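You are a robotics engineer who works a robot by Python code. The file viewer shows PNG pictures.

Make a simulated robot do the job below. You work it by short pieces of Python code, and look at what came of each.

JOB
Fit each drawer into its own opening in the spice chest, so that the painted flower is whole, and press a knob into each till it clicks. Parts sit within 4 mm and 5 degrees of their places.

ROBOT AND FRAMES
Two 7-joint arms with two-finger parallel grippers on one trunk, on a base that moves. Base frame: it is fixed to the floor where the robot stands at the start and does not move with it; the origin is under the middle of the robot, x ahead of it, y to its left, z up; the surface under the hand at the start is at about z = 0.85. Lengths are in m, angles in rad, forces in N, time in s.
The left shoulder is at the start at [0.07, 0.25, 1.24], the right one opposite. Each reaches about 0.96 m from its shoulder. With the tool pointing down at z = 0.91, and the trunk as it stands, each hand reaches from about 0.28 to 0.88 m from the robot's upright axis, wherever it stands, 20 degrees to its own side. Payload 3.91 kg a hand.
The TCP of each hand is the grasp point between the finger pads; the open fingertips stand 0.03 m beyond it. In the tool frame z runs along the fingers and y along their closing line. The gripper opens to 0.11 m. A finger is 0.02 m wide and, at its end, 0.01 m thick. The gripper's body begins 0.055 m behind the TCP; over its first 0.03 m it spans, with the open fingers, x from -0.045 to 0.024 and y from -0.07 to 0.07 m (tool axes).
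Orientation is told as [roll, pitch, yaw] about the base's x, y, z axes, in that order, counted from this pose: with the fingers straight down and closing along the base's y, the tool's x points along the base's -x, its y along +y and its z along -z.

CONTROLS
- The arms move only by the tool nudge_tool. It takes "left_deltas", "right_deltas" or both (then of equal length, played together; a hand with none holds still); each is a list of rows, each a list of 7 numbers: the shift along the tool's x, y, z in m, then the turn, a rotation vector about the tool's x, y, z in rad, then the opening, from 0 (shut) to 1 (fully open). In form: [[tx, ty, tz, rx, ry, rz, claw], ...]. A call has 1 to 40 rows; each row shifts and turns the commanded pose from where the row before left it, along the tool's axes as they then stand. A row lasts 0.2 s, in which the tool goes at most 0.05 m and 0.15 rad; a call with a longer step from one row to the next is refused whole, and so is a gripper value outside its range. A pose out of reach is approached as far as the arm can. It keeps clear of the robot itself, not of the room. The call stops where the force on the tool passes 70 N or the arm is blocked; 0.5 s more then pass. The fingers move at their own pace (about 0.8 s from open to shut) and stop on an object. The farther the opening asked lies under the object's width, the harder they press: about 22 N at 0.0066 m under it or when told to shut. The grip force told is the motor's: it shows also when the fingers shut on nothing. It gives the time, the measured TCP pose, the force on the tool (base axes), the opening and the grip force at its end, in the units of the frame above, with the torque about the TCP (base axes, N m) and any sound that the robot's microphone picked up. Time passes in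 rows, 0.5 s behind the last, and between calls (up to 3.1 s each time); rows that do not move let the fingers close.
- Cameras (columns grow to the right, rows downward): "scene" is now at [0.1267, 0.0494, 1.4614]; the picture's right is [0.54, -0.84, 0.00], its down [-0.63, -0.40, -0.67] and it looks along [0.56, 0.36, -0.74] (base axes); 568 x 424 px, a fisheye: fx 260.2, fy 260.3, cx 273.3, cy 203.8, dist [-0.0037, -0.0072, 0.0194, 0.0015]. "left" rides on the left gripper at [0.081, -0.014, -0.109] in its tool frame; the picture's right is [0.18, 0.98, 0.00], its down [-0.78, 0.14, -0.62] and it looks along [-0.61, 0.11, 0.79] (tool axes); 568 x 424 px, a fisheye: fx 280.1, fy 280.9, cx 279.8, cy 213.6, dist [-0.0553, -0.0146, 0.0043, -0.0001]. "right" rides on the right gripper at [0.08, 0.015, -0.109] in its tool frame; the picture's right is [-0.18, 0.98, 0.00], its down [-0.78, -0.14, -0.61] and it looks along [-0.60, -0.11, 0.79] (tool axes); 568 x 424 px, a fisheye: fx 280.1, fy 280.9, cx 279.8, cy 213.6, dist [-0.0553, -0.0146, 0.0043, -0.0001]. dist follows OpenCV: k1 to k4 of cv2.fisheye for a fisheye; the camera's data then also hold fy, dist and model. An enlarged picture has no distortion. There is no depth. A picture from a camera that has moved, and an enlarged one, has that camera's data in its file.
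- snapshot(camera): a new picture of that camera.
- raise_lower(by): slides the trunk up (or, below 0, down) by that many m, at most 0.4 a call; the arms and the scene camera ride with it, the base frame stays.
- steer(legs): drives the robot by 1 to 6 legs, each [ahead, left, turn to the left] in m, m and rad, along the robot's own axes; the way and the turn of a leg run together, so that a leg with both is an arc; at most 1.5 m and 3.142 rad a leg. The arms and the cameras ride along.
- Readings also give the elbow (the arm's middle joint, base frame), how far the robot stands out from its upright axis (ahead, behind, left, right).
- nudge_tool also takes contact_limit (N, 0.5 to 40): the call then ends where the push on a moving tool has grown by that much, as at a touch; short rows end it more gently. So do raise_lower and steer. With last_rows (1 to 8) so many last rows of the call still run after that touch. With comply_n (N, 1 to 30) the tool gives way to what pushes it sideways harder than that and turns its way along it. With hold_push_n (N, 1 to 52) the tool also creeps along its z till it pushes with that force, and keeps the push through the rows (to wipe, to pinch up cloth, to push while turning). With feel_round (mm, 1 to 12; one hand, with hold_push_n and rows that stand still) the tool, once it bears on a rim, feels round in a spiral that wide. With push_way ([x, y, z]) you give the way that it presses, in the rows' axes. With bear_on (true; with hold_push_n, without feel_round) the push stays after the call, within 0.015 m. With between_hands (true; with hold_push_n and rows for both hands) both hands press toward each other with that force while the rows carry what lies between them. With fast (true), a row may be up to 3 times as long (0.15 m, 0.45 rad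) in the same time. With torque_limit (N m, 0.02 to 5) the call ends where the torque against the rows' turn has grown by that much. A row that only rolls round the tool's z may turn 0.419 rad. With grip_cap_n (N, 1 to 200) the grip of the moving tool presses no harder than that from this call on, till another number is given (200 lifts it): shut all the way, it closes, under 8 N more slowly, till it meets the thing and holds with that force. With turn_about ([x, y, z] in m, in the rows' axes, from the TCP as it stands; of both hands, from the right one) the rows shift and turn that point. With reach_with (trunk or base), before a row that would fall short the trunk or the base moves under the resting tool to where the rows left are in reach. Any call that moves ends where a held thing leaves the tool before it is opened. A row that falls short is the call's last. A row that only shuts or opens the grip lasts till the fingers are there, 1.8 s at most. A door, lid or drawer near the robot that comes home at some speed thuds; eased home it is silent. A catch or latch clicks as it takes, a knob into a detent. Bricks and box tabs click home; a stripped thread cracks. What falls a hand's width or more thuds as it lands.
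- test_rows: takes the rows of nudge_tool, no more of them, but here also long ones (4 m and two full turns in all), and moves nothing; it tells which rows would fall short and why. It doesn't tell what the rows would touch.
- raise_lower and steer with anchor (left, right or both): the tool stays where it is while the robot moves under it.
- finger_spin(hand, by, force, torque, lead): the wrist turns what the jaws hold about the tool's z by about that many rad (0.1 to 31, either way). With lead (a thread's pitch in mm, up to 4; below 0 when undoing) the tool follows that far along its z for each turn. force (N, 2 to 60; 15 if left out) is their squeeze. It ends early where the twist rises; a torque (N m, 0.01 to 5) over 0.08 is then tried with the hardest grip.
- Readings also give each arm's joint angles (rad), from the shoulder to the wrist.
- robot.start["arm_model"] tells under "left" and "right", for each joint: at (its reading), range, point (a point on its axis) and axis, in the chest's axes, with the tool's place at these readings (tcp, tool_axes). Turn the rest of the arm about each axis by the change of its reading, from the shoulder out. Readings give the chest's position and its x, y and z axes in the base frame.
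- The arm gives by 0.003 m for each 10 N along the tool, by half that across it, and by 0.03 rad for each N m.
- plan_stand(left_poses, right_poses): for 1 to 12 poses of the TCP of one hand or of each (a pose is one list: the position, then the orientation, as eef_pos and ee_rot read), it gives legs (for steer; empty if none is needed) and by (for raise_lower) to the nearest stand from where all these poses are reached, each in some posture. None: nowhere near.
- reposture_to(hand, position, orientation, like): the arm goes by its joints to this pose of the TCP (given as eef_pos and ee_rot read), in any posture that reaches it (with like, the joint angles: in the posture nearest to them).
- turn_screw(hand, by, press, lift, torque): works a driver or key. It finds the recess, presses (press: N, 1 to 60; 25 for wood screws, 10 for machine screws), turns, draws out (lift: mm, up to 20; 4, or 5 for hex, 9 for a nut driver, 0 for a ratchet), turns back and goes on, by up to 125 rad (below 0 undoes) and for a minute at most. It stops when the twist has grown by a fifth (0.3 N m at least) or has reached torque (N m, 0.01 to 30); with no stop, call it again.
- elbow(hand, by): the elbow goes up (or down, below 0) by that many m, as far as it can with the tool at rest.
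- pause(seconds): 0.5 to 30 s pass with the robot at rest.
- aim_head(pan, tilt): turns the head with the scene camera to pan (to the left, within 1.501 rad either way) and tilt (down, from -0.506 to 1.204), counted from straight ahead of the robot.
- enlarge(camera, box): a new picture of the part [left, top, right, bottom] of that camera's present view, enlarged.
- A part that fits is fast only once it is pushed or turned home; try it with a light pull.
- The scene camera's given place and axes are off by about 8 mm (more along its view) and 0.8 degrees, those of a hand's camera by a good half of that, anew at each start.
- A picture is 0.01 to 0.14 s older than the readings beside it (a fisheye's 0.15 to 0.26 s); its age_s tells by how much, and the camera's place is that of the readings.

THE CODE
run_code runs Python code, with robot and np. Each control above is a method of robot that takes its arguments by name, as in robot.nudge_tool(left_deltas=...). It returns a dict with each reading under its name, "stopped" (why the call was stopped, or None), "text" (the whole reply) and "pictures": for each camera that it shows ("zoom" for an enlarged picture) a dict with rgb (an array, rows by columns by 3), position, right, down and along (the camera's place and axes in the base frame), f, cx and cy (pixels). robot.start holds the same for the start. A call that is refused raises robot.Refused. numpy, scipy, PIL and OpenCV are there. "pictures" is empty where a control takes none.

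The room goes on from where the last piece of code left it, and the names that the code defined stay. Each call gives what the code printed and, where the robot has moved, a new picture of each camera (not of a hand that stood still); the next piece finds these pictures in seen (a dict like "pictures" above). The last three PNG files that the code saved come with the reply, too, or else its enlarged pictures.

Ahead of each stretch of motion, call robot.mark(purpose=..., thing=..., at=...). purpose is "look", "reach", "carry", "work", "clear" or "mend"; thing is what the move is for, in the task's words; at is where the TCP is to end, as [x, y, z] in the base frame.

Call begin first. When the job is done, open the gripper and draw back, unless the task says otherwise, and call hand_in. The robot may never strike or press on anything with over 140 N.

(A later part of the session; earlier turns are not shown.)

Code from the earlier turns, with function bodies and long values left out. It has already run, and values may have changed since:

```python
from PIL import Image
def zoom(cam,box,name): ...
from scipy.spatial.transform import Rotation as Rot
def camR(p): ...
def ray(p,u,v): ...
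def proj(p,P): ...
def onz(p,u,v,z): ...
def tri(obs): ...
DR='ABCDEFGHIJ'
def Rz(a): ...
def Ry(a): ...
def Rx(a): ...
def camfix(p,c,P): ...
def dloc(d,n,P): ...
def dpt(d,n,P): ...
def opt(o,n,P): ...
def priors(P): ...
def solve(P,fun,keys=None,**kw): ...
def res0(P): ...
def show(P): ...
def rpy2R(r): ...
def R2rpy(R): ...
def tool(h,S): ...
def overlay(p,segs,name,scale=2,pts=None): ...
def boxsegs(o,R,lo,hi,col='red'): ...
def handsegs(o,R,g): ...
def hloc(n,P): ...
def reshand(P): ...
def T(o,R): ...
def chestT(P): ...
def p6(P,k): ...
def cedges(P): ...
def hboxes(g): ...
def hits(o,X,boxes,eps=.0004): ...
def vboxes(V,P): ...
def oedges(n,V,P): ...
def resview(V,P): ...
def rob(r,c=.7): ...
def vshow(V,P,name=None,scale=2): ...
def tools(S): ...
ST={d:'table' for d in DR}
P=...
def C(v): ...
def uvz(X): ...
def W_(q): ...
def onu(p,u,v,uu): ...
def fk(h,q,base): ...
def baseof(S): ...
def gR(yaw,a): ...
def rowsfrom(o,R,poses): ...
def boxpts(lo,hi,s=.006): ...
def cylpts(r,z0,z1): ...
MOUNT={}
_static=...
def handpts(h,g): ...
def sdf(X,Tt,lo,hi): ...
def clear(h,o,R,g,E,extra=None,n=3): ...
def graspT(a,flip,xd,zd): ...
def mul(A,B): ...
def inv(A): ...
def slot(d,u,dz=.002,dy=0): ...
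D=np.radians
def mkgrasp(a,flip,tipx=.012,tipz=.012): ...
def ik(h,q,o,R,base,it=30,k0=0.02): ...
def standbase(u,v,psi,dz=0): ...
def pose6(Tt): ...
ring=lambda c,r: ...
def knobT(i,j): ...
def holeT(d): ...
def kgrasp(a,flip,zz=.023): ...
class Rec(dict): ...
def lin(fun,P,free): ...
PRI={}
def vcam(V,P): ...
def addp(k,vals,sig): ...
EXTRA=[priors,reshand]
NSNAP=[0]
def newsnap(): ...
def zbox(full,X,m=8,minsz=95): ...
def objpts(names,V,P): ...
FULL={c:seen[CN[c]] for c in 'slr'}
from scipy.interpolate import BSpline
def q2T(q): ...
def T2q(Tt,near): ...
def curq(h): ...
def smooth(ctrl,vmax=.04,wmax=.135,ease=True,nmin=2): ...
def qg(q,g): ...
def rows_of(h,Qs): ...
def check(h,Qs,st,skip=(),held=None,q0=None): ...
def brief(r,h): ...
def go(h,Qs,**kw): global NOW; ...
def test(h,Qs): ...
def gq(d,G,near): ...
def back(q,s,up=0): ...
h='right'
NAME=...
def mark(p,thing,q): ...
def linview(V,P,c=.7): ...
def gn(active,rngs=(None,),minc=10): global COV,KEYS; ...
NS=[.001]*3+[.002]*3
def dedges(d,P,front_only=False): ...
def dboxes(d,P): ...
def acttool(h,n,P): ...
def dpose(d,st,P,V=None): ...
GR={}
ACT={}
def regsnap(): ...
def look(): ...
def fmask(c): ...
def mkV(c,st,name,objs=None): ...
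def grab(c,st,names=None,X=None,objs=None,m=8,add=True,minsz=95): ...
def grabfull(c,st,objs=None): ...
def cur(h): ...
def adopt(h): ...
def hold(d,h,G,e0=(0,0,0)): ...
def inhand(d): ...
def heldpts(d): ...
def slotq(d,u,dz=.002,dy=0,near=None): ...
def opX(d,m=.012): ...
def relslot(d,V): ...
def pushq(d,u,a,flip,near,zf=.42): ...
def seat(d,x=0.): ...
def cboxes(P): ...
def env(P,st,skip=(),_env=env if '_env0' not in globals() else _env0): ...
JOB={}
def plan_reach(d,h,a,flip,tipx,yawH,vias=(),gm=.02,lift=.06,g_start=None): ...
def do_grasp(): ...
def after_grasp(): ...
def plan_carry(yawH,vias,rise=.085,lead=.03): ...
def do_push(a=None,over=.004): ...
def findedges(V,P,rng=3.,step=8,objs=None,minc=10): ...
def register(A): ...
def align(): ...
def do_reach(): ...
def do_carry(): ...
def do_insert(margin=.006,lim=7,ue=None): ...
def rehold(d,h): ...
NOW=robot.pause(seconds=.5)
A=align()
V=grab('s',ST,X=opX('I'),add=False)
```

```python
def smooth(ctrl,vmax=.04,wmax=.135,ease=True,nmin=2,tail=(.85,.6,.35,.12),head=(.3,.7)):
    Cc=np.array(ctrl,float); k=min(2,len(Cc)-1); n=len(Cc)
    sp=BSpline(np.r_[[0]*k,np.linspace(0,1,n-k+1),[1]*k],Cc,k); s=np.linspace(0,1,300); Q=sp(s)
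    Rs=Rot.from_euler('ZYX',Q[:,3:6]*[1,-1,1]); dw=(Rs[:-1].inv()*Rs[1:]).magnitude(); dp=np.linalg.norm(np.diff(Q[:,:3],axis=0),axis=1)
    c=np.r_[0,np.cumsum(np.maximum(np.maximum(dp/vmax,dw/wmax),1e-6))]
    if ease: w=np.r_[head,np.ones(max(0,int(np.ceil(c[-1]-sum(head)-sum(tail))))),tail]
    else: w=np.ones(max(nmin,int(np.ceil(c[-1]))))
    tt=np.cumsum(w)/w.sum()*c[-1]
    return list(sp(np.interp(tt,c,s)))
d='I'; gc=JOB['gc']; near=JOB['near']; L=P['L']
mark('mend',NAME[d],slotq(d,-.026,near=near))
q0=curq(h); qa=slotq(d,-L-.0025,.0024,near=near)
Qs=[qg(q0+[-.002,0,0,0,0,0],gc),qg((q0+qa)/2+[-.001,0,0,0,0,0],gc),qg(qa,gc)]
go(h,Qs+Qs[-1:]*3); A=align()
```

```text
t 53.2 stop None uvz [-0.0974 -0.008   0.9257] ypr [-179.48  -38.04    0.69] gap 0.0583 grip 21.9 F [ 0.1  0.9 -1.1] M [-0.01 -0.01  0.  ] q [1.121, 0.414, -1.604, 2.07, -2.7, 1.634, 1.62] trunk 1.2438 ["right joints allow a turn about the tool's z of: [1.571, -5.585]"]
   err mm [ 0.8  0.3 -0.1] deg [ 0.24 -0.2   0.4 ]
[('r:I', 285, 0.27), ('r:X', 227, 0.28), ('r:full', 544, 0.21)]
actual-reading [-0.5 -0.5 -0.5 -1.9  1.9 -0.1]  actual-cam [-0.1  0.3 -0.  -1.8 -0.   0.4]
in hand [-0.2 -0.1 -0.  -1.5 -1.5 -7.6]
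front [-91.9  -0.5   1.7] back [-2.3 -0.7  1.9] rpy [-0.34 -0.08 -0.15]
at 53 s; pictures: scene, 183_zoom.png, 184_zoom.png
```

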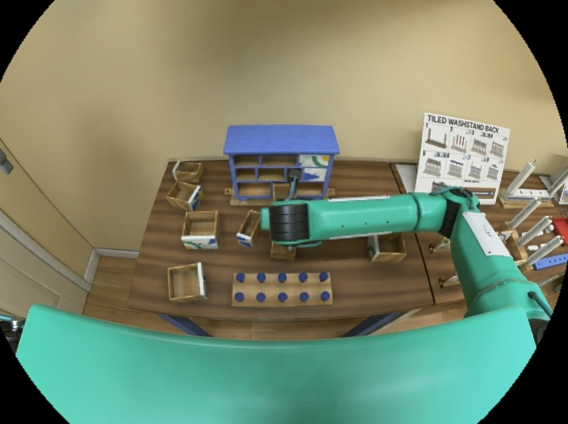

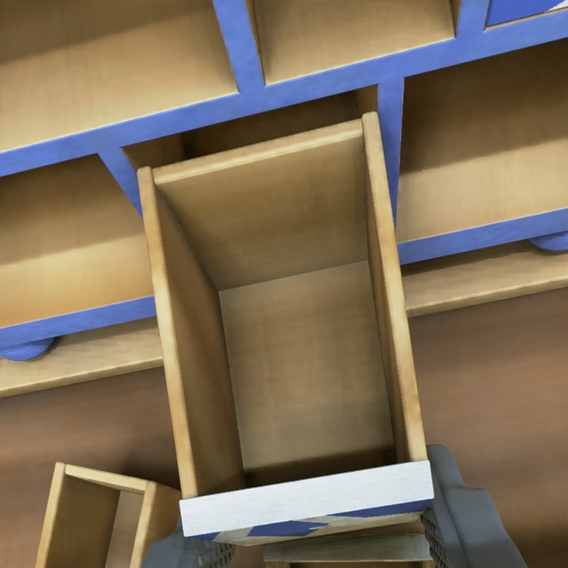

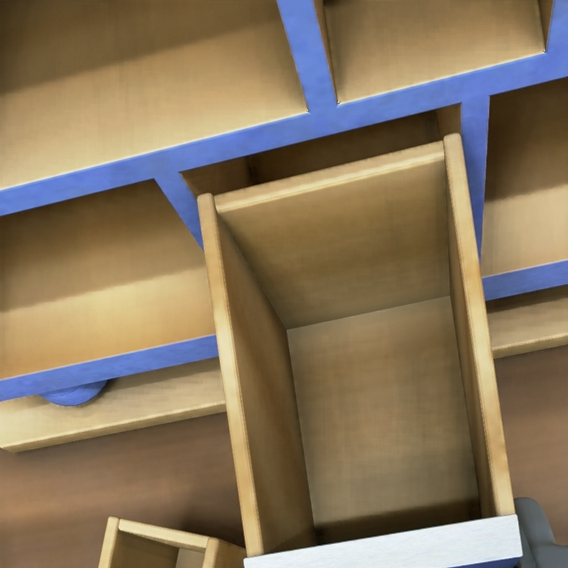

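```python
def do_insert(margin=.006,lim=7,ue=None,dy=0):
    d,h,gc,near=[JOB[k] for k in ('d','h','gc','near')]; L=P['L']; Gi=inv(inhand(d))
    if ue is None: ue=-(Gi[0]+Gi[1]@[.01 if JOB['flip'] else -.01,0,.03])[0]-margin
    JOB['ue']=ue; u0=(uvz(mul(cur(h),inhand(d))[0]))[0]; us=[]
    if u0<-L+.002: us=list(np.linspace(u0,-L+.003,max(3,int(np.ceil((-L+.003-u0)/.003)))+1)[1:]); u0=us[-1]
    us+=list(np.linspace(u0,ue,int(np.ceil((ue-u0)/.0048))+1)[1:])
    Qs=[qg(slotq(d,u,np.interp(u,[-L+.01,ue],[.0024,.0013]),dy,near=near),gc) for u in us]
    c=check(h,Qs[-2:],ST,q0=Qs[-3]); print('ue',ue,c); assert c[0][0]>1.5
    mark('carry',NAME[d],Qs[-1]); return go(h,Qs,contact_limit=lim)
r=do_insert()
```

```text
ue -0.026294541938036084 [(5.9, 'fing', 'chest', 1)]
t 56.9 stop None uvz [-0.0339 -0.0062  0.926 ] ypr [-179.96  -37.93    0.29] gap 0.0583 grip 21.3 F [-1.6 -1.9 -0.1] M [-0.1   0.1  -0.04] q [1.15, 0.401, -1.555, 1.902, -2.648, 1.511, 1.515] trunk 1.2438 ["right joints allow a turn about the tool's z of: [1.745, -5.411]"]
   err mm [-1.5  2.1  1.2] deg [-0.24 -0.08  0.03]
at 57 s; pictures: scene, right
```

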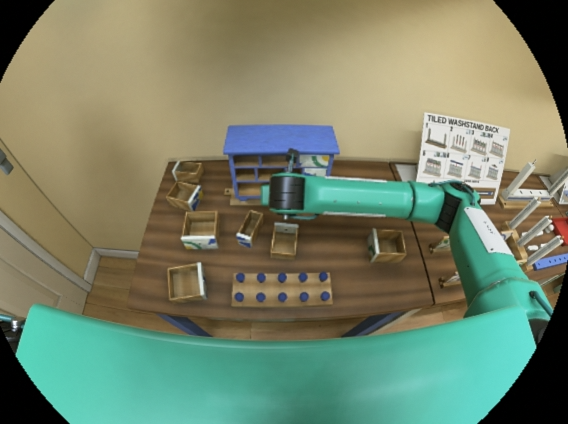

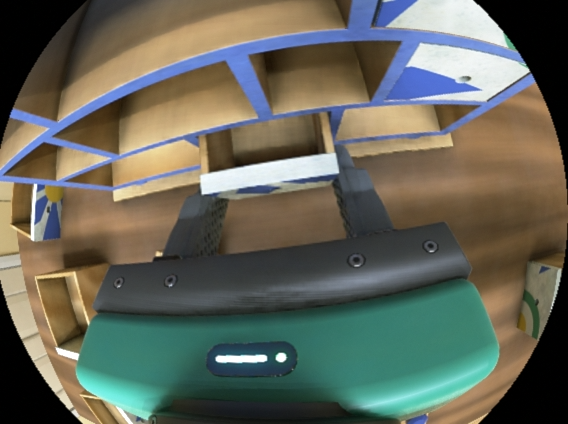

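```python
def do_push(a=None,over=.004):
    d,h,near,flip,ue=[JOB[k] for k in ('d','h','near','flip','ue')]; a=a or JOB['a']
    go_=min(.11,P[d+'W']+.013); g2=max(.006,P[d+'W']-.038)
    seat(d,ue); q0=curq(h); qb=pushq(d,ue-.006,a,flip,near)
    Qs=[qg(q0,go_)]+smooth([qg(q0,go_),qg(qb,go_)],.02,ease=False)+[qg(qb,g2)]
    c=check(h,Qs,ST); print(c)
    c2=clear(h,*q2T(pushq(d,0,a,flip,near)),g2,env(P,ST,[d]),n=4); print(c2)
    assert all(x[0]>4 for x in c2 if x[1:]!=('fing','chest'))
    mark('work',NAME[d],pushq(d,0,a,flip,near)); go(h,Qs)
    q1=qb; qe=pushq(d,over,a,flip,near); n1=int(np.ceil((qe[0]-.008-q1[0])/.0048))
    fs=np.r_[np.linspace(0,1-.008/(qe[0]-q1[0]),n1+1)[1:],1-np.array([.006,.004,.002,0])/(qe[0]-q1[0])]
    ACT[h]=(NOW,q2T(qb))
    r=go(h,[qg(q1+(qe-q1)*f,g2) for f in fs],contact_limit=6); seat(d,0.)
    look(); V=grab(h[0],ST,X=opX(d),add=False); Image.fromarray(V['pic']['rgb']).save('a.png'); return r
r=do_push(43)
plan_reach('H','right',30,0,.012,-96,[(-.085,-.015,.945,0),(-.14,-.16,1.0,.6)]); print(np.array(JOB['Qs'])[:,:5])
```

```text
[(4.6, 'fing', 'I', 0)]
[(-0.4, 'fing', 'chest'), (14.2, 'cam', 'top'), (25.3, 'cam', 'chest'), (33.3, 'cam', 'J')]
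t 58.9 stop None uvz [-0.0586 -0.0077  0.9266] ypr [-179.39  -42.97    0.06] gap 0.02 grip 0.0 F [0.2 0.7 0.3] M [-0.01  0.   -0.02] q [1.141, 0.417, -1.609, 1.997, -2.768, 1.552, 1.592] trunk 1.2427 ["right joints allow a turn about the tool's z of: [1.571, -5.411]"]
   err mm [ 1.1  0.4 -0.2] deg [0.61 0.03 0.06]
t 61.4 stop stopped in row 10 (right hand): the force on the tool changed by as much as was asked; the commanded pose now lies on the row's line, as far along as the tool got uvz [-0.0283 -0.0075  0.9264] ypr [-179.5   -42.91    0.11] gap 0.02 grip 0.0 F [-0.9  0.  -0.7] M [ 0.04 -0.03  0.  ] q [1.154, 0.412, -1.588, 1.92, -2.745, 1.496, 1.548] trunk 1.2427 ["right joints allow a turn about the tool's z of: [1.571, -5.411]", "stopped in row 10 (right hand): the force on the tool changed by as much as was asked; the commanded pose now lies on the row's line, as far along as the tool got"]
   err mm [-4.9  0.6 -0.4] deg [0.5  0.09 0.11]
18 rows [(16.7, 'fing', 'H', 16), (23.3, 'fing', 'I', 0), (35.0, 'fing', 'chest', 0), (38.7, 'fing', 'F', 1)]
 grasp [(62.6, 'cam', 'F'), (85.6, 'body', 'k00'), (90.4, 'body', 'board')]
every row is in reach
[[-0.0394 -0.0097  0.9302 -3.1284 -0.7451]
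 [-0.0633 -0.02    0.94   -3.0828 -0.7054]
 [-0.0849 -0.0388  0.9513 -2.9814 -0.6171]
 [-0.0976 -0.0564  0.9598 -2.8801 -0.5289]
 [-0.1066 -0.0735  0.967  -2.7787 -0.4406]
 [-0.1136 -0.0903  0.9735 -2.6773 -0.3524]
 [-0.1197 -0.1068  0.9784 -2.5759 -0.2641]
 [-0.1254 -0.1228  0.9811 -2.4745 -0.1758]
 [-0.1309 -0.1385  0.9818 -2.3731 -0.0875]
 [-0.136  -0.1538  0.9809 -2.2717  0.0008]
 [-0.1409 -0.1688  0.9783 -2.1703  0.0891]
 [-0.1455 -0.1835  0.9743 -2.0689  0.1774]
 [-0.1499 -0.198   0.969  -1.9675  0.2657]
 [-0.1541 -0.2122  0.9624 -1.866   0.354 ]
 [-0.1576 -0.2241  0.9559 -1.7798  0.4291]
 [-0.1599 -0.2324  0.9508 -1.719   0.4821]
 [-0.1612 -0.2372  0.9477 -1.6835  0.513 ]
 [-0.1617 -0.2389  0.9466 -1.6713  0.5236]]
at 61 s; pictures: scene, right, a.png
```

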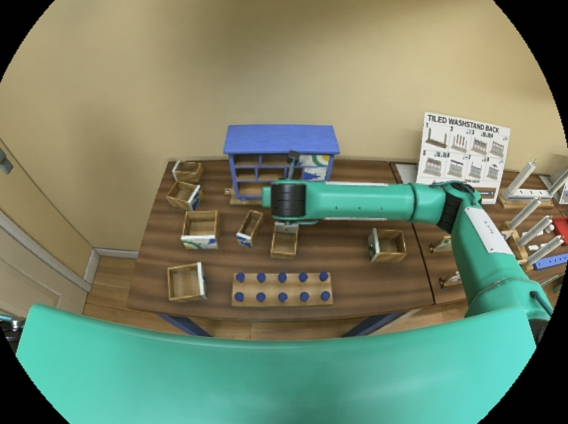

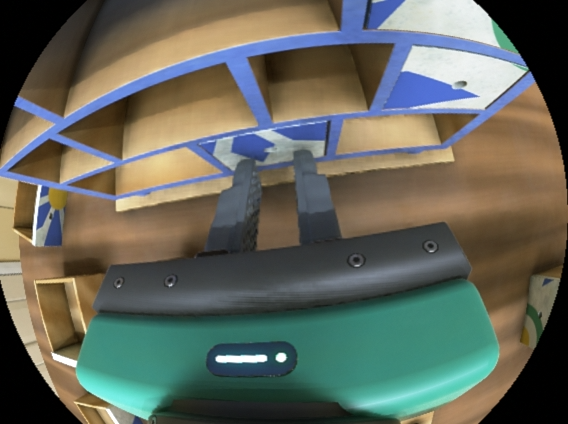

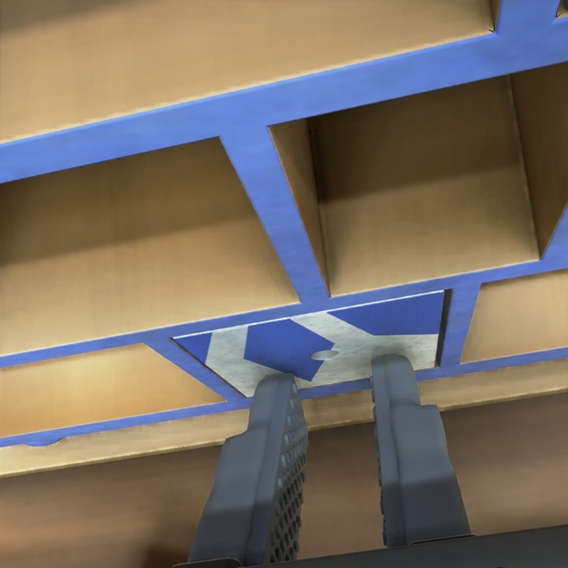

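```python
plan_reach('H','right',26,0,.012,-96,[(-.085,-.015,.945,0),(-.14,-.16,1.0,.6)])
A=do_reach(); vshow(A[1],P,'a.png')
```

```text
18 rows [(17.2, 'fing', 'H', 16), (22.8, 'fing', 'I', 0), (34.3, 'fing', 'chest', 0), (38.8, 'fing', 'F', 1)]
 grasp [(76.7, 'cam', 'F'), (91.3, 'body', 'k00'), (96.4, 'body', 'board')]
every row is in reach
t 65.6 stop None uvz [-0.1611 -0.2405  0.9471] ypr [-95.68  26.01   0.  ] gap 0.094 grip 0.0 F [-1.4  0.3  0.7] M [-0.   -0.05 -0.01] q [1.445, 0.794, -1.796, 2.121, -1.869, 1.801, -0.12] trunk 1.2447 ["right joints allow a turn about the tool's z of: [3.142, -2.967]"]
   err mm [ 0.7  0.2 -0.4] deg [0.08 0.01 0.  ]
[('r:H', 159, 0.64), ('r:full', 139, 0.26)]
actual-reading [-0.2  0.2 -1.3  0.8  0.5  0.3]  actual-cam [ 1.3  0.6  1.  -0.1  1.6  0.6]
at 66 s; pictures: scene, right, a.png
```

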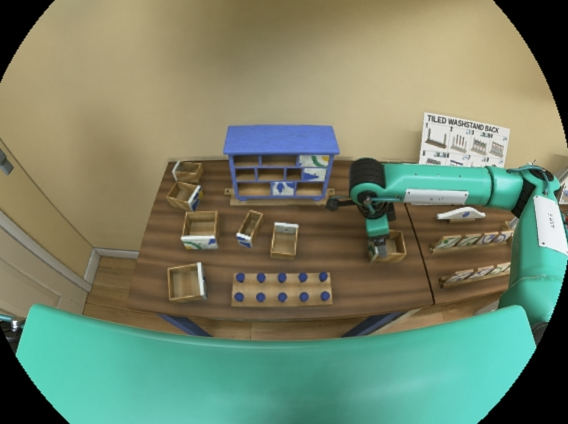

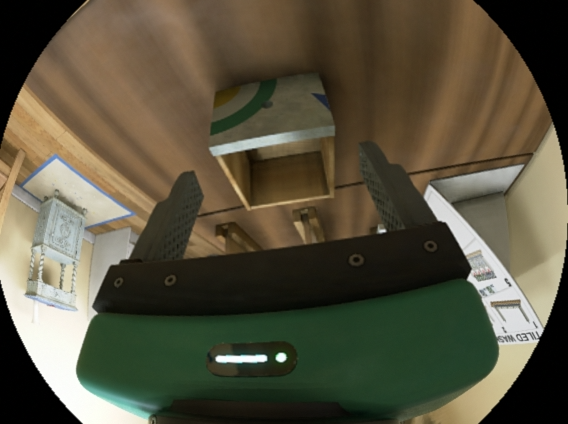

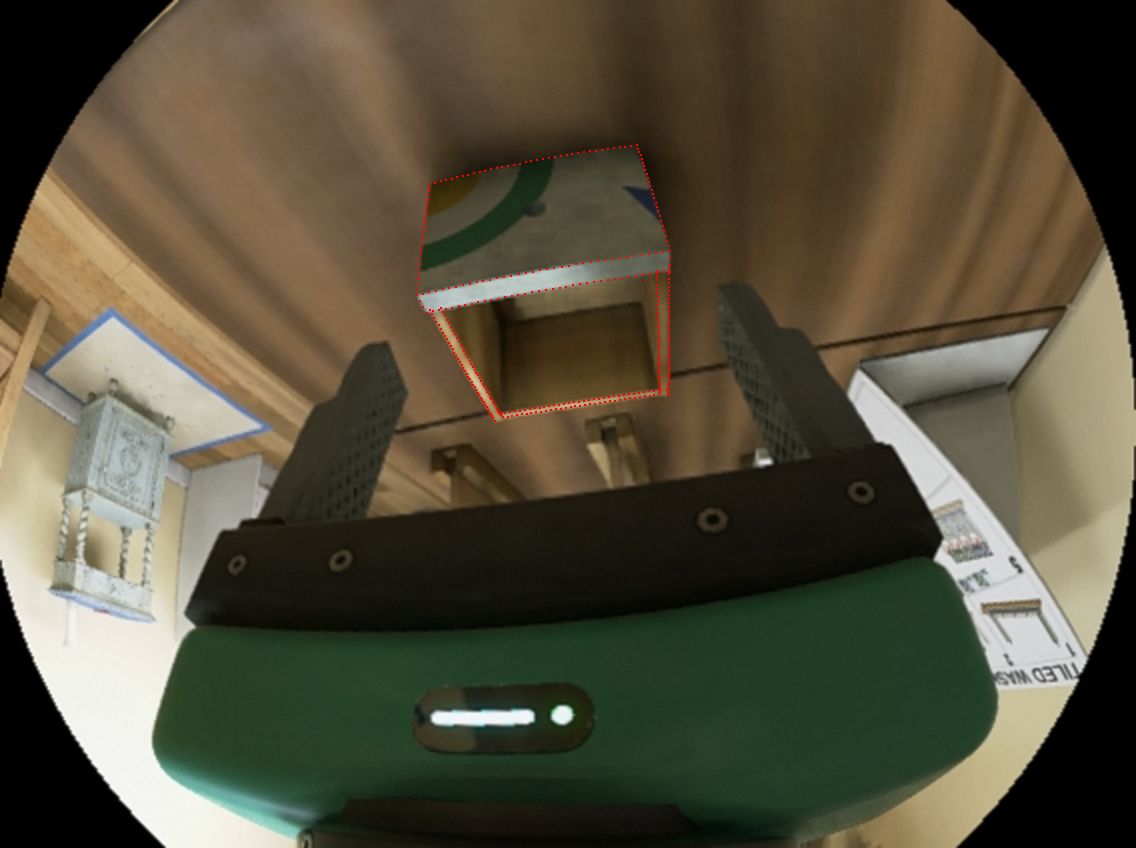

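```python
def vboxes(V,P):
    B=[(chestT(P),lo,hi) for lo,hi in cboxes(P)]
    for d,st in V['st'].items():
        if st: Tt=dpose(d,st,P,V); B+=[(Tt,lo,hi) for lo,hi in dboxes(d,P)]
    for h,(o,R,g) in V['tools'].items():
        if 'n' in V: o,R=acttool(h,V['n'],P)
        B+=[((o,R),lo,hi) for lo,hi in hboxes(g)]
        if V['cam']!=h[0]:
            B+=[((o,R),[-.046,-.02,-.11],[0,.02,-.055]),((o,R),[-.04,-.04,-.23],[.04,.04,-.1]),(mul((o,R),MOUNT[h]),[-.017,-.017,-.04],[.017,.017,.003]),((o,R),[0,-.02,-.135],[.09,.02,-.11])]
            if 'elb' in V:
                w=o+R@[0,0,-.19]; x=V['elb'][h]-w; ln=np.linalg.norm(x); x/=ln; y=np.cross([0,0,1],x); y/=np.linalg.norm(y)
                B.append(((w,np.c_[x,y,np.cross(x,y)]),[-.04,-.048,-.048],[ln+.05,.048,.048]))
    return B
def mkV(c,st,name,objs=None): return dict(cam=c,tools=tools(NOW),st=dict(st),pk='n%d%s_'%(NSNAP[0],c),n=NSNAP[0],name=name,objs=objs,elb={h:np.array(NOW[h+'_elbow']) for h in ('left','right')})
def after_grasp():
    d,h,G=[JOB[k] for k in ('d','h','G')]
    k=hold(d,h,G); look(); A=[grab(h[0],ST,[d],m=14),grabfull(h[0],ST),grab('s',ST,[d],m=14),grabfull('s',ST)]; st=ST[d]; V=A[0]
    def flat(Q,d=d,st=st,V=V):
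        o,R=dpose(d,st,Q,V); return [(o[2]-Q['zt'])/.0003,R[2,0]/.003,R[2,1]/.005]
    EXTRA.append(flat); print(register(A)); adopt(h); print('in hand',(p6(P,k)*1e3).round(1)); return A
def align():
    d,h=JOB['d'],JOB['h']; look(); c=h[0]
    A=[grab(c,ST,[d],m=12),grab(c,ST,X=opX(d,.03)),grabfull(c,ST),grab('s',ST,X=opX(d,.03))]
    print(register(A)); adopt(h); print('in hand',(p6(P,ST[d][2])*1e3).round(1)); relslot(d,A[0]); return A
JOB['G']=mkgrasp(26,0,.014,.026)
A=do_grasp(); vshow(A[0],P,'a.png',1); vshow(A[2],P,'b.png',1)
plan_carry(0,[(-.15,-.13,.97,.8)],rise=.06); print(np.array(JOB['Qs'])[:,:4])
```

```text
[(9.7, 'fing', 'H', 1)]
t 68.1 stop None uvz [-0.1638 -0.2432  0.9026] ypr [-95.89  25.84  -0.06] gap 0.0745 grip 21.5 F [-0.1  0.9  2.1] M [ 0.04 -0.04 -0.02] q [1.375, 0.782, -1.833, 2.075, -1.95, 1.742, -0.119] trunk 1.2447 ["right joints allow a turn about the tool's z of: [3.142, -2.967]"]
   err mm [-1.7 -0.5  0.7] deg [-0.12 -0.16 -0.06]
[('r:H', 82, 0.44), ('r:full', 71, 0.25), ('s:H', 68, 0.21), ('s:full', 279, 0.48)]
actual-reading [ 0.7 -0.2 -1.2  0.7 -1.4 -1.1]  actual-cam [-0.3 -0.   0.6  0.3  0.3  1.2]
in hand [-0.1 -0.3  0.6  1.8 -6.  10.8]
17 rows [(6.8, 'held', 'F', 15), (50.1, 'held', 'chest', 11), (65.6, 'held', 'plinth', 9), (95.5, 'cam', 'F', 0)]
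every row is in reach
[[-0.1629 -0.2429  0.9126 -1.6662]
 [-0.1622 -0.2368  0.9358 -1.5953]
 [-0.161  -0.226   0.9507 -1.4689]
 [-0.1598 -0.2153  0.9583 -1.3425]
 [-0.1585 -0.2045  0.9626 -1.2161]
 [-0.1573 -0.1937  0.9649 -1.0896]
 [-0.1561 -0.1829  0.9659 -0.9632]
 [-0.1547 -0.172   0.9665 -0.8368]
 [-0.153  -0.1608  0.9668 -0.7104]
 [-0.1511 -0.1492  0.9665 -0.5839]
 [-0.1487 -0.1372  0.9656 -0.4575]
 [-0.1456 -0.1244  0.9635 -0.3311]
 [-0.1408 -0.1097  0.9589 -0.2047]
 [-0.1317 -0.0944  0.9508 -0.0973]
 [-0.1156 -0.0841  0.9453 -0.0271]
 [-0.1028 -0.0818  0.944  -0.0109]
 [-0.0983 -0.0817  0.944  -0.0099]]
at 68 s; pictures: scene, right, a.png, b.png
```

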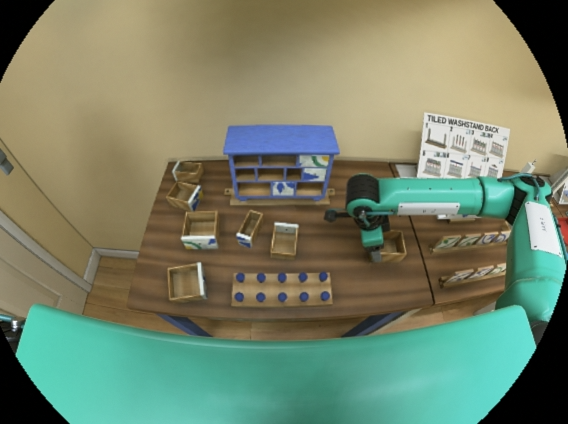

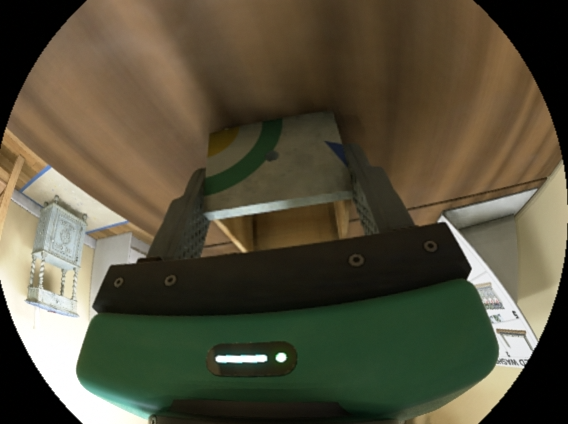

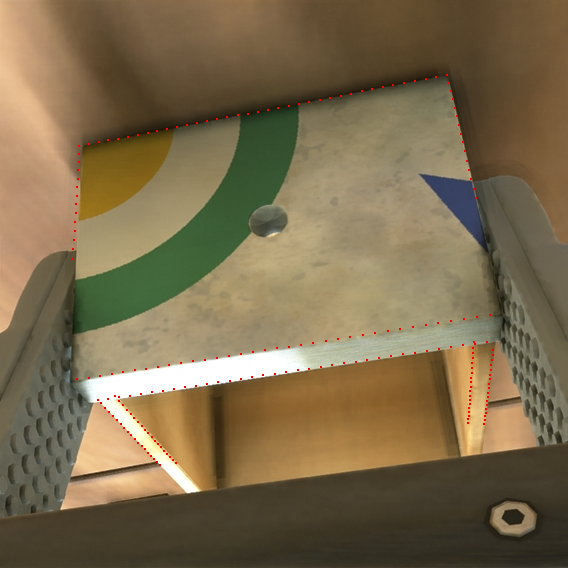

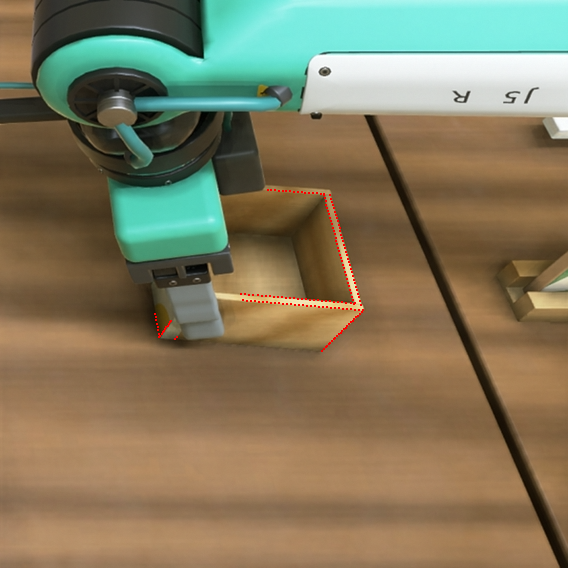

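```python
A=do_carry(); vshow(A[1],P,'a.png'); vshow(A[3],P,'b.png')
```

```text
t 72.0 stop None uvz [-0.0988 -0.0812  0.9448] ypr [-0.71 25.84 -0.34] gap 0.0745 grip 22.2 F [ 1.2  0.3 -1.5] M [-0.02  0.01  0.02] q [1.573, 0.559, -1.943, 2.133, -2.241, 1.311, -1.398] trunk 1.241 ["right joints allow a turn about the tool's z of: [5.236, -2.094]"]
   err mm [-0.5  0.5  0.8] deg [-0.14  0.19 -0.22]
[('r:H', 103, 0.41), ('r:X', 62, 0.44), ('r:full', 360, 0.21), ('s:X', 271, 0.15)]
actual-reading [-0.  -0.3 -0.8 -0.2 -2.6  1.1]  actual-cam [-1.2  0.6 -0.7 -0.2  1.  -1. ]
in hand [-0.4 -0.2  0.7  1.1 -4.7 11.4]
front [-100.3    0.1    2. ] back [-10.7  -0.2   1.9] rpy [-0.19  0.04 -0.21]
at 72 s; pictures: scene, right, a.png, b.png
```

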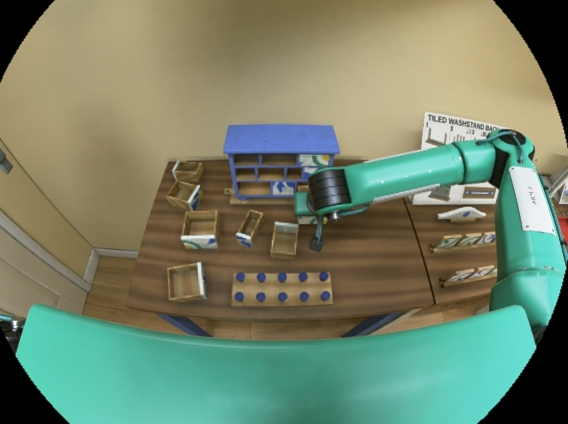

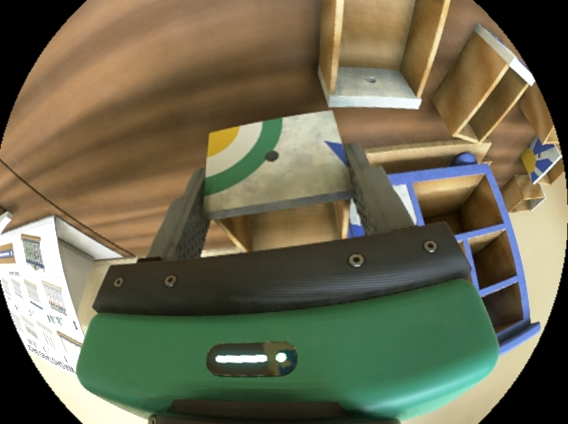

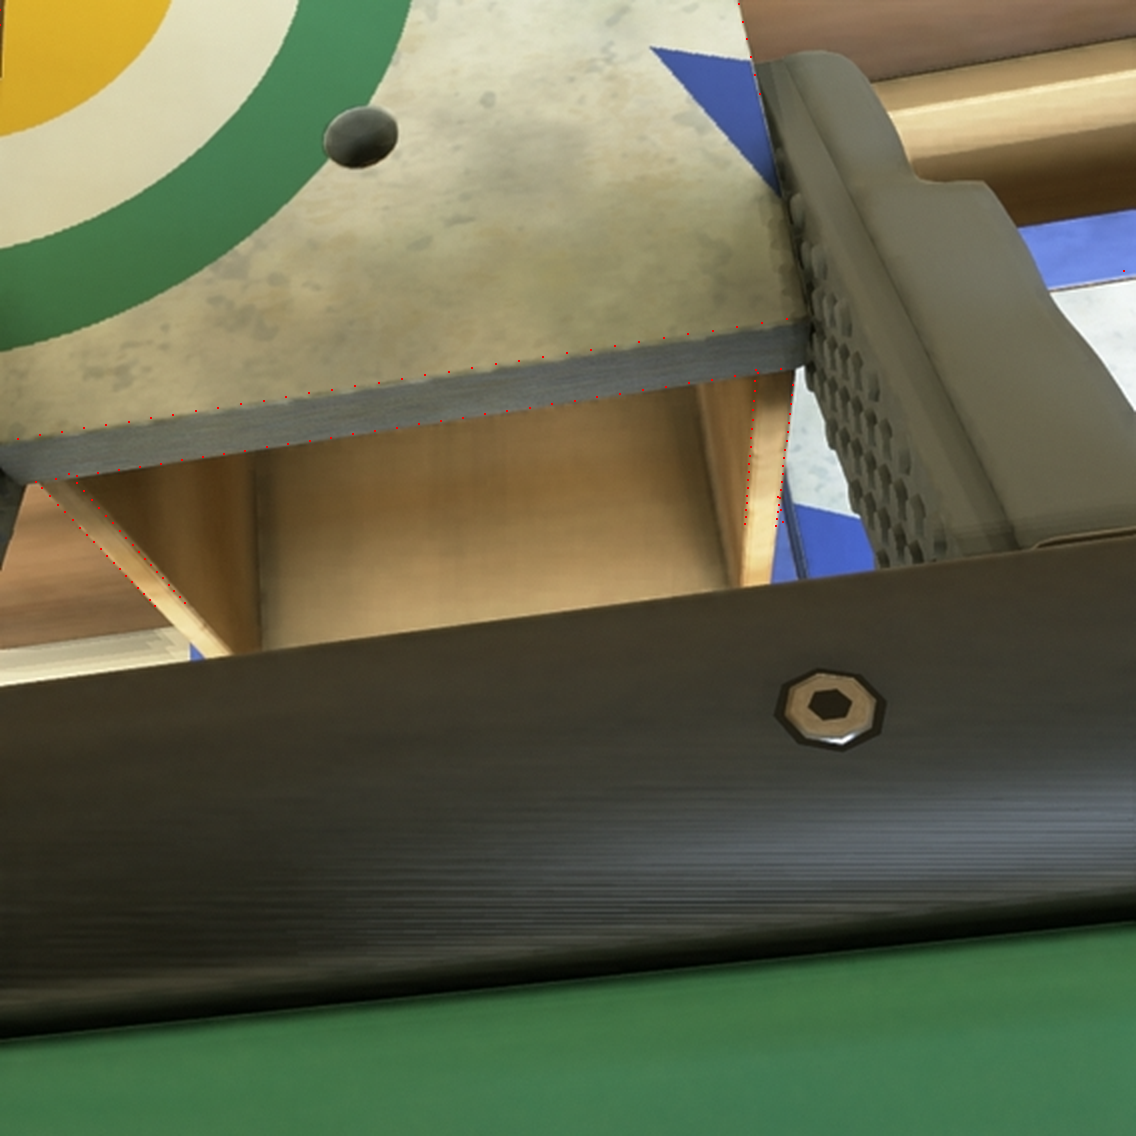

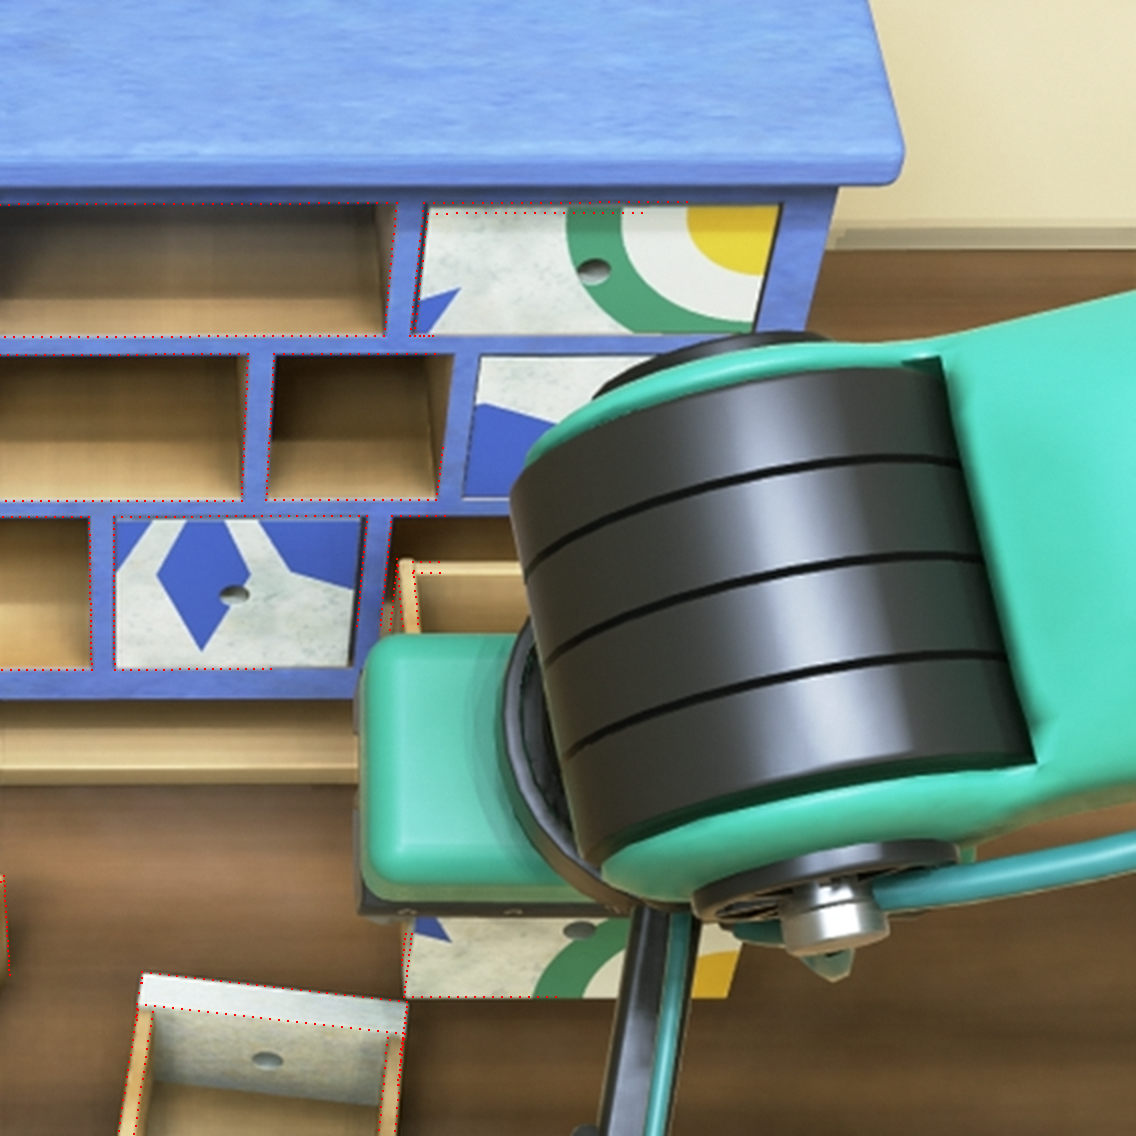

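```python
r=do_insert()
```

```text
ue -0.029513551507879827 [(5.5, 'fing', 'chest', 1)]
t 75.9 stop None uvz [-0.0275 -0.0824  0.9445] ypr [-0.43 26.13 -0.17] gap 0.0745 grip 21.7 F [-0.9  0.1  2.4] M [-0.11  0.   -0.07] q [1.59, 0.532, -1.936, 1.936, -2.171, 1.201, -1.555] trunk 1.2404 ["right joints allow a turn about the tool's z of: [5.411, -1.745]"]
   err mm [ 0.6 -0.7  1.2] deg [ 0.19  0.39 -0.1 ]
at 76 s; pictures: scene, right
```

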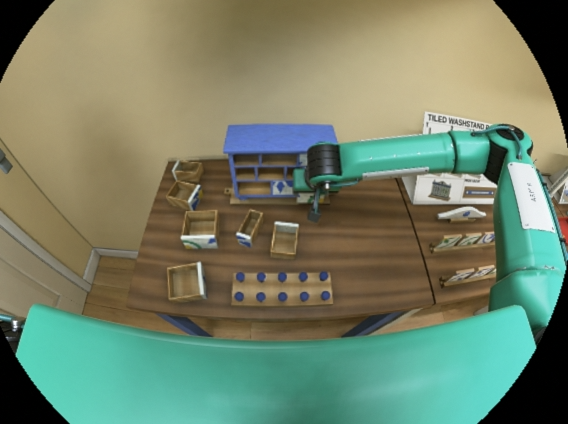

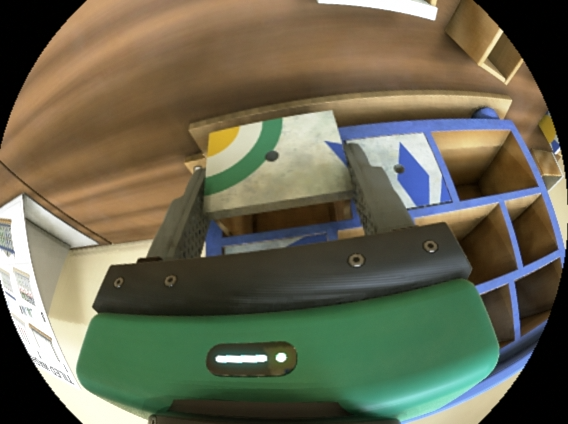

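```python
r=do_push(34)
g2=NOW['right_finger_gap']; q0=curq(h); qp=np.array([-.15,-.37,1.04,D(12),D(42),0])
Qs=smooth([qg(q0,g2),qg(q0+[-.07,0,.01,0,0,0],g2),qg((q0+qp)/2+[-.04,0,.02,0,0,0],g2),qg(qp,g2)])
print(len(Qs),check(h,Qs[1:],ST,q0=Qs[0]),test(h,Qs))
q=NOW['right_joint angles']
for x in Qs: q,e,pts=ik('right',q,*q2T(x),baseof(NOW),8,.002)
print(q.round(2),e,uvz(pts[3]),uvz(pts[5]))
o,R=mul(q2T(qp),MOUNT['right']); pc=dict(FULL['r']); pc['position']=o; pc['right'],pc['down'],pc['along']=R.T
X=np.array([holeT(d)[0] for d in DR]); print(proj(pc,X).round(0),hits(o,X,[(q2T(qp),lo,hi) for lo,hi in hboxes(g2)]))
```

```text
[(4.8, 'fing', 'chest', 0), (5.6, 'fing', 'H', 3)]
[(-0.4, 'fing', 'chest'), (15.3, 'fing', 'I'), (18.1, 'motor', 'chest'), (18.3, 'motor', 'J')]
t 77.9 stop None uvz [-0.0607 -0.0808  0.9332] ypr [ 0.03 33.58  0.06] gap 0.0367 grip 0.1 F [-0.7  0.4 -0.6] M [ 0.    0.   -0.03] q [1.548, 0.543, -1.977, 2.066, -2.421, 1.269, -1.375] trunk 1.2403 ["right joints allow a turn about the tool's z of: [5.061, -2.094]"]
   err mm [-0.5  1.2  1.3] deg [ 0.03 -0.42  0.06]
t 80.8 stop stopped in row 11 (right hand): the force on the tool changed by as much as was asked; the commanded pose now lies on the row's line, as far along as the tool got uvz [-0.0253 -0.0803  0.9319] ypr [ 0.2  33.29 -0.06] gap 0.0367 grip 0.1 F [ 0.2  0.2 -0.4] M [-0.01 -0.02 -0.02] q [1.553, 0.529, -1.965, 1.967, -2.374, 1.211, -1.45] trunk 1.2403 ["right joints allow a turn about the tool's z of: [5.236, -1.92]", "stopped in row 11 (right hand): the force on the tool changed by as much as was asked; the commanded pose now lies on the row's line, as far along as the tool got"]
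   err mm [-4.6  1.7  0. ] deg [ 0.2  -0.71 -0.06]
13 [(23.2, 'fing', 'H', 0), (47.5, 'fing', 'F', 1), (85.5, 'fing', 'chest', 3), (124.5, 'fing', 'table', 5)] every row is in reach
[ 1.84  1.65 -2.03  2.4  -2.21  0.85 -2.39] 2.678804231249638e-06 [-0.5557 -0.6329  1.2284] [-0.2743 -0.3964  1.1812]
[[525. 163.]
 [509. 163.]
 [511. 133.]
 [510. 192.]
 [490. 162.]
 [530. 190.]
 [468. 162.]
 [460. 125.]
 [487. 129.]
 [480. 196.]] [False False False False False False False False False False]
at 81 s; pictures: scene, right, a.png
```

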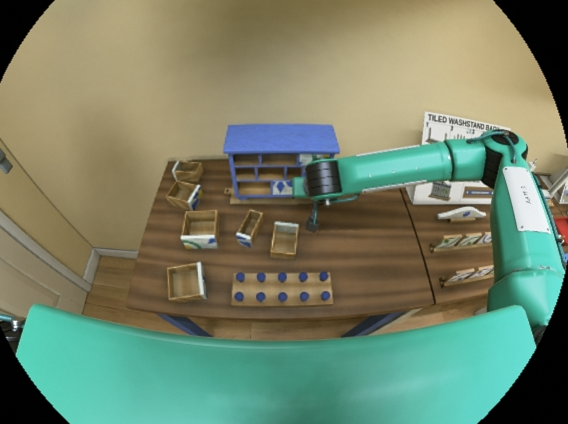

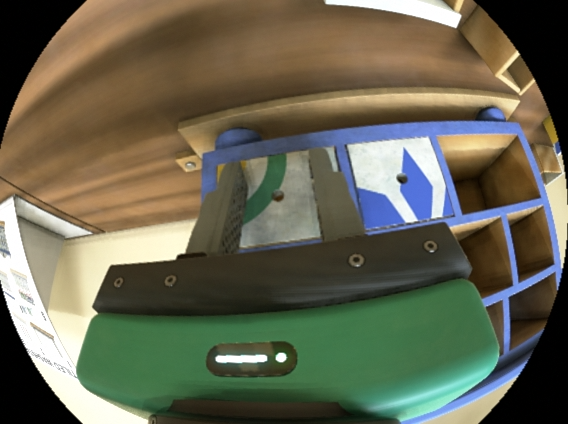

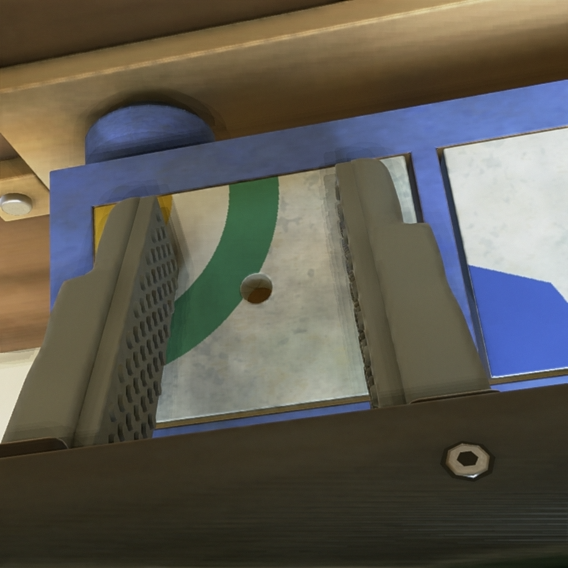

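```python
qp=np.array([-.09,-.35,1.04,D(20),D(40),0])
QP=smooth([qg(q0,g2),qg(q0+[-.06,0,.01,0,0,0],g2),qg((q0+qp)/2+[-.04,0,.02,0,0,0],g2),qg(qp,g2)])
print(len(QP),check('right',QP[1:],ST,q0=QP[0]),test('right',QP))
q=NOW['right_joint angles']
for x in QP: q,e,pts=ik('right',q,*q2T(x),baseof(NOW),8,.002)
print(q.round(2),e,uvz(pts[3]),uvz(pts[5]))
o,R=mul(q2T(qp),MOUNT['right']); pc['position']=o; pc['right'],pc['down'],pc['along']=R.T
print(proj(pc,X).round(0).tolist(),hits(o,X,[(q2T(qp),lo,hi) for lo,hi in hboxes(g2)]))
for h_ in _static: _static[h_]['motor']=boxpts([-.046,-.02,-.11],[-.02,.02,-.055],.006)
G=mkgrasp(22,0,.009,.02); qA=gq('A',G,D(-99)); print('A',clear('left',*q2T(qA),.068,env(P,ST,['A','table'])),clear('left',*mul(slot('A',-.031),G),.06,env(P,ST)))
preA=back(qA,0,.06); ql=curq('left'); print(ql)
Qs=smooth([qg(ql,.11),qg(np.r_[.08,.37,1.15,preA[3:]],.07),qg(preA,.07)])
Q2=[qg(qA,.07),qg(back(qA,0,.1),.07),qg(np.r_[-.13,.25,1.02,D(-40),D(22),0],.07),qg(T2q(mul(slot('A',-.1),G),0),.07),qg(T2q(mul(slot('A',0),G),0),.07)]
print(len(Qs),test('left',Qs+Q2))
base=baseof(NOW); qs=np.array(NOW['left_joint angles']); q=qs.copy()
for x in Qs+Q2:
    q,e,pts=ik('left',q,*q2T(x),base,8,.002); print(q.round(2),round(e,3),uvz(pts[3]))
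```

```text
12 [(22.7, 'fing', 'H', 0), (45.1, 'fing', 'chest', 1), (122.2, 'fing', 'top', 6), (145.9, 'fing', 'easel', 10)] every row is in reach
[ 1.88  1.45 -2.06  2.23 -2.04  0.78 -2.54] 1.2218457719350814e-06 [-0.4822 -0.6287  1.2505] [-0.2047 -0.3917  1.1856]
[[517.0, 168.0], [502.0, 165.0], [503.0, 136.0], [505.0, 196.0], [485.0, 163.0], [523.0, 195.0], [464.0, 160.0], [454.0, 121.0], [481.0, 128.0], [477.0, 197.0]] [False False False False False False False False False False]
A [(6.1, 'body', 'wall'), (18.3, 'fing', 'wall'), (21.3, 'wrist', 'wall')] [(4.1, 'motor', 'top'), (12.7, 'fing', 'chest'), (20.3, 'motor', 'chest')]
[-0.2309  0.5863  1.2811 -0.0106 -0.002  -0.001 ]
19 left hand would fall short: row 16, 17, 18, 19, 20, 21, 23, 24 (row 16: joint 1, 2 at its end (1 is at the shoulder); short by 0.023 m and 0.035 rad; another posture of the arm reaches the last pose; with reach_with the robot looks for a place from which the rows are in reach)
[ 0.46  1.96 -0.15  1.84  2.   -1.78  0.16] 0.0 [-0.5808  0.6395  1.3814]
[ 0.38  1.94 -0.08  1.85  1.99 -1.74  0.11] 0.0 [-0.567   0.6418  1.3789]
[ 0.25  1.92  0.03  1.85  1.98 -1.69  0.02] 0.0 [-0.5474  0.6434  1.3774]
[ 0.11  1.92  0.13  1.85  1.99 -1.62 -0.07] 0.0 [-0.5285  0.6417  1.3821]
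[-0.03  1.94  0.22  1.84  2.   -1.53 -0.18] 0.0 [-0.5091  0.6376  1.3903]
[-0.16  1.98  0.3   1.82  2.03 -1.45 -0.3 ] 0.0 [-0.488   0.6318  1.3988]
[-0.29  2.01  0.37  1.79  2.06 -1.37 -0.43] 0.0 [-0.4646  0.6248  1.4058]
[-0.42  2.05  0.43  1.75  2.11 -1.3  -0.56] 0.0 [-0.4387  0.6165  1.41  ]
[-0.54  2.1   0.5   1.7   2.15 -1.24 -0.7 ] 0.0 [-0.4105  0.6069  1.4109]
[-0.67  2.14  0.56  1.63  2.2  -1.2  -0.85] 0.0 [-0.3801  0.5957  1.4077]
[-0.8   2.2   0.63  1.55  2.26 -1.17 -1.01] 0.0 [-0.3475  0.5822  1.3997]
[-0.92  2.25  0.69  1.46  2.31 -1.15 -1.16] 0.0 [-0.315   0.5667  1.387 ]
[-1.04  2.32  0.74  1.36  2.36 -1.15 -1.31] 0.0 [-0.284   0.5495  1.3701]
[-1.15  2.38  0.79  1.26  2.4  -1.16 -1.44] 0.0 [-0.2556  0.5306  1.3497]
[-1.15  2.47  0.73  1.15  2.52 -1.14 -1.59] 0.047 [-0.2363  0.5046  1.3575]
[-1.15  2.55  0.64  1.08  2.65 -1.11 -1.71] 0.078 [-0.2204  0.4797  1.3635]
[-1.15  2.57  0.57  1.03  2.75 -1.09 -1.78] 0.099 [-0.216   0.4724  1.3645]
[-1.15  2.57  0.53  1.01  2.8  -1.08 -1.82] 0.115 [-0.2162  0.473   1.364 ]
[-1.15  2.57  0.51  1.    2.83 -1.07 -1.83] 0.12 [-0.2163  0.4732  1.3637]
[-1.15  2.57  0.49  1.    2.86 -0.99 -1.89] 0.183 [-0.2164  0.4736  1.3634]
[-1.15  2.57  0.52  1.    2.82 -1.12 -1.81] 0.078 [-0.2163  0.4733  1.3637]
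[-0.63  2.57  0.05  2.29  2.86  0.06 -0.68] 0.059 [-0.3218  0.4819  1.5015]
[-0.73  2.57  0.27  2.36  2.86  0.58 -0.17] 0.23 [-0.2927  0.4778  1.4782]
[-0.74  2.57  0.21  2.12  2.86  0.4   0.01] 0.255 [-0.2928  0.4785  1.4777]
at 81 s; pictures: scene
```

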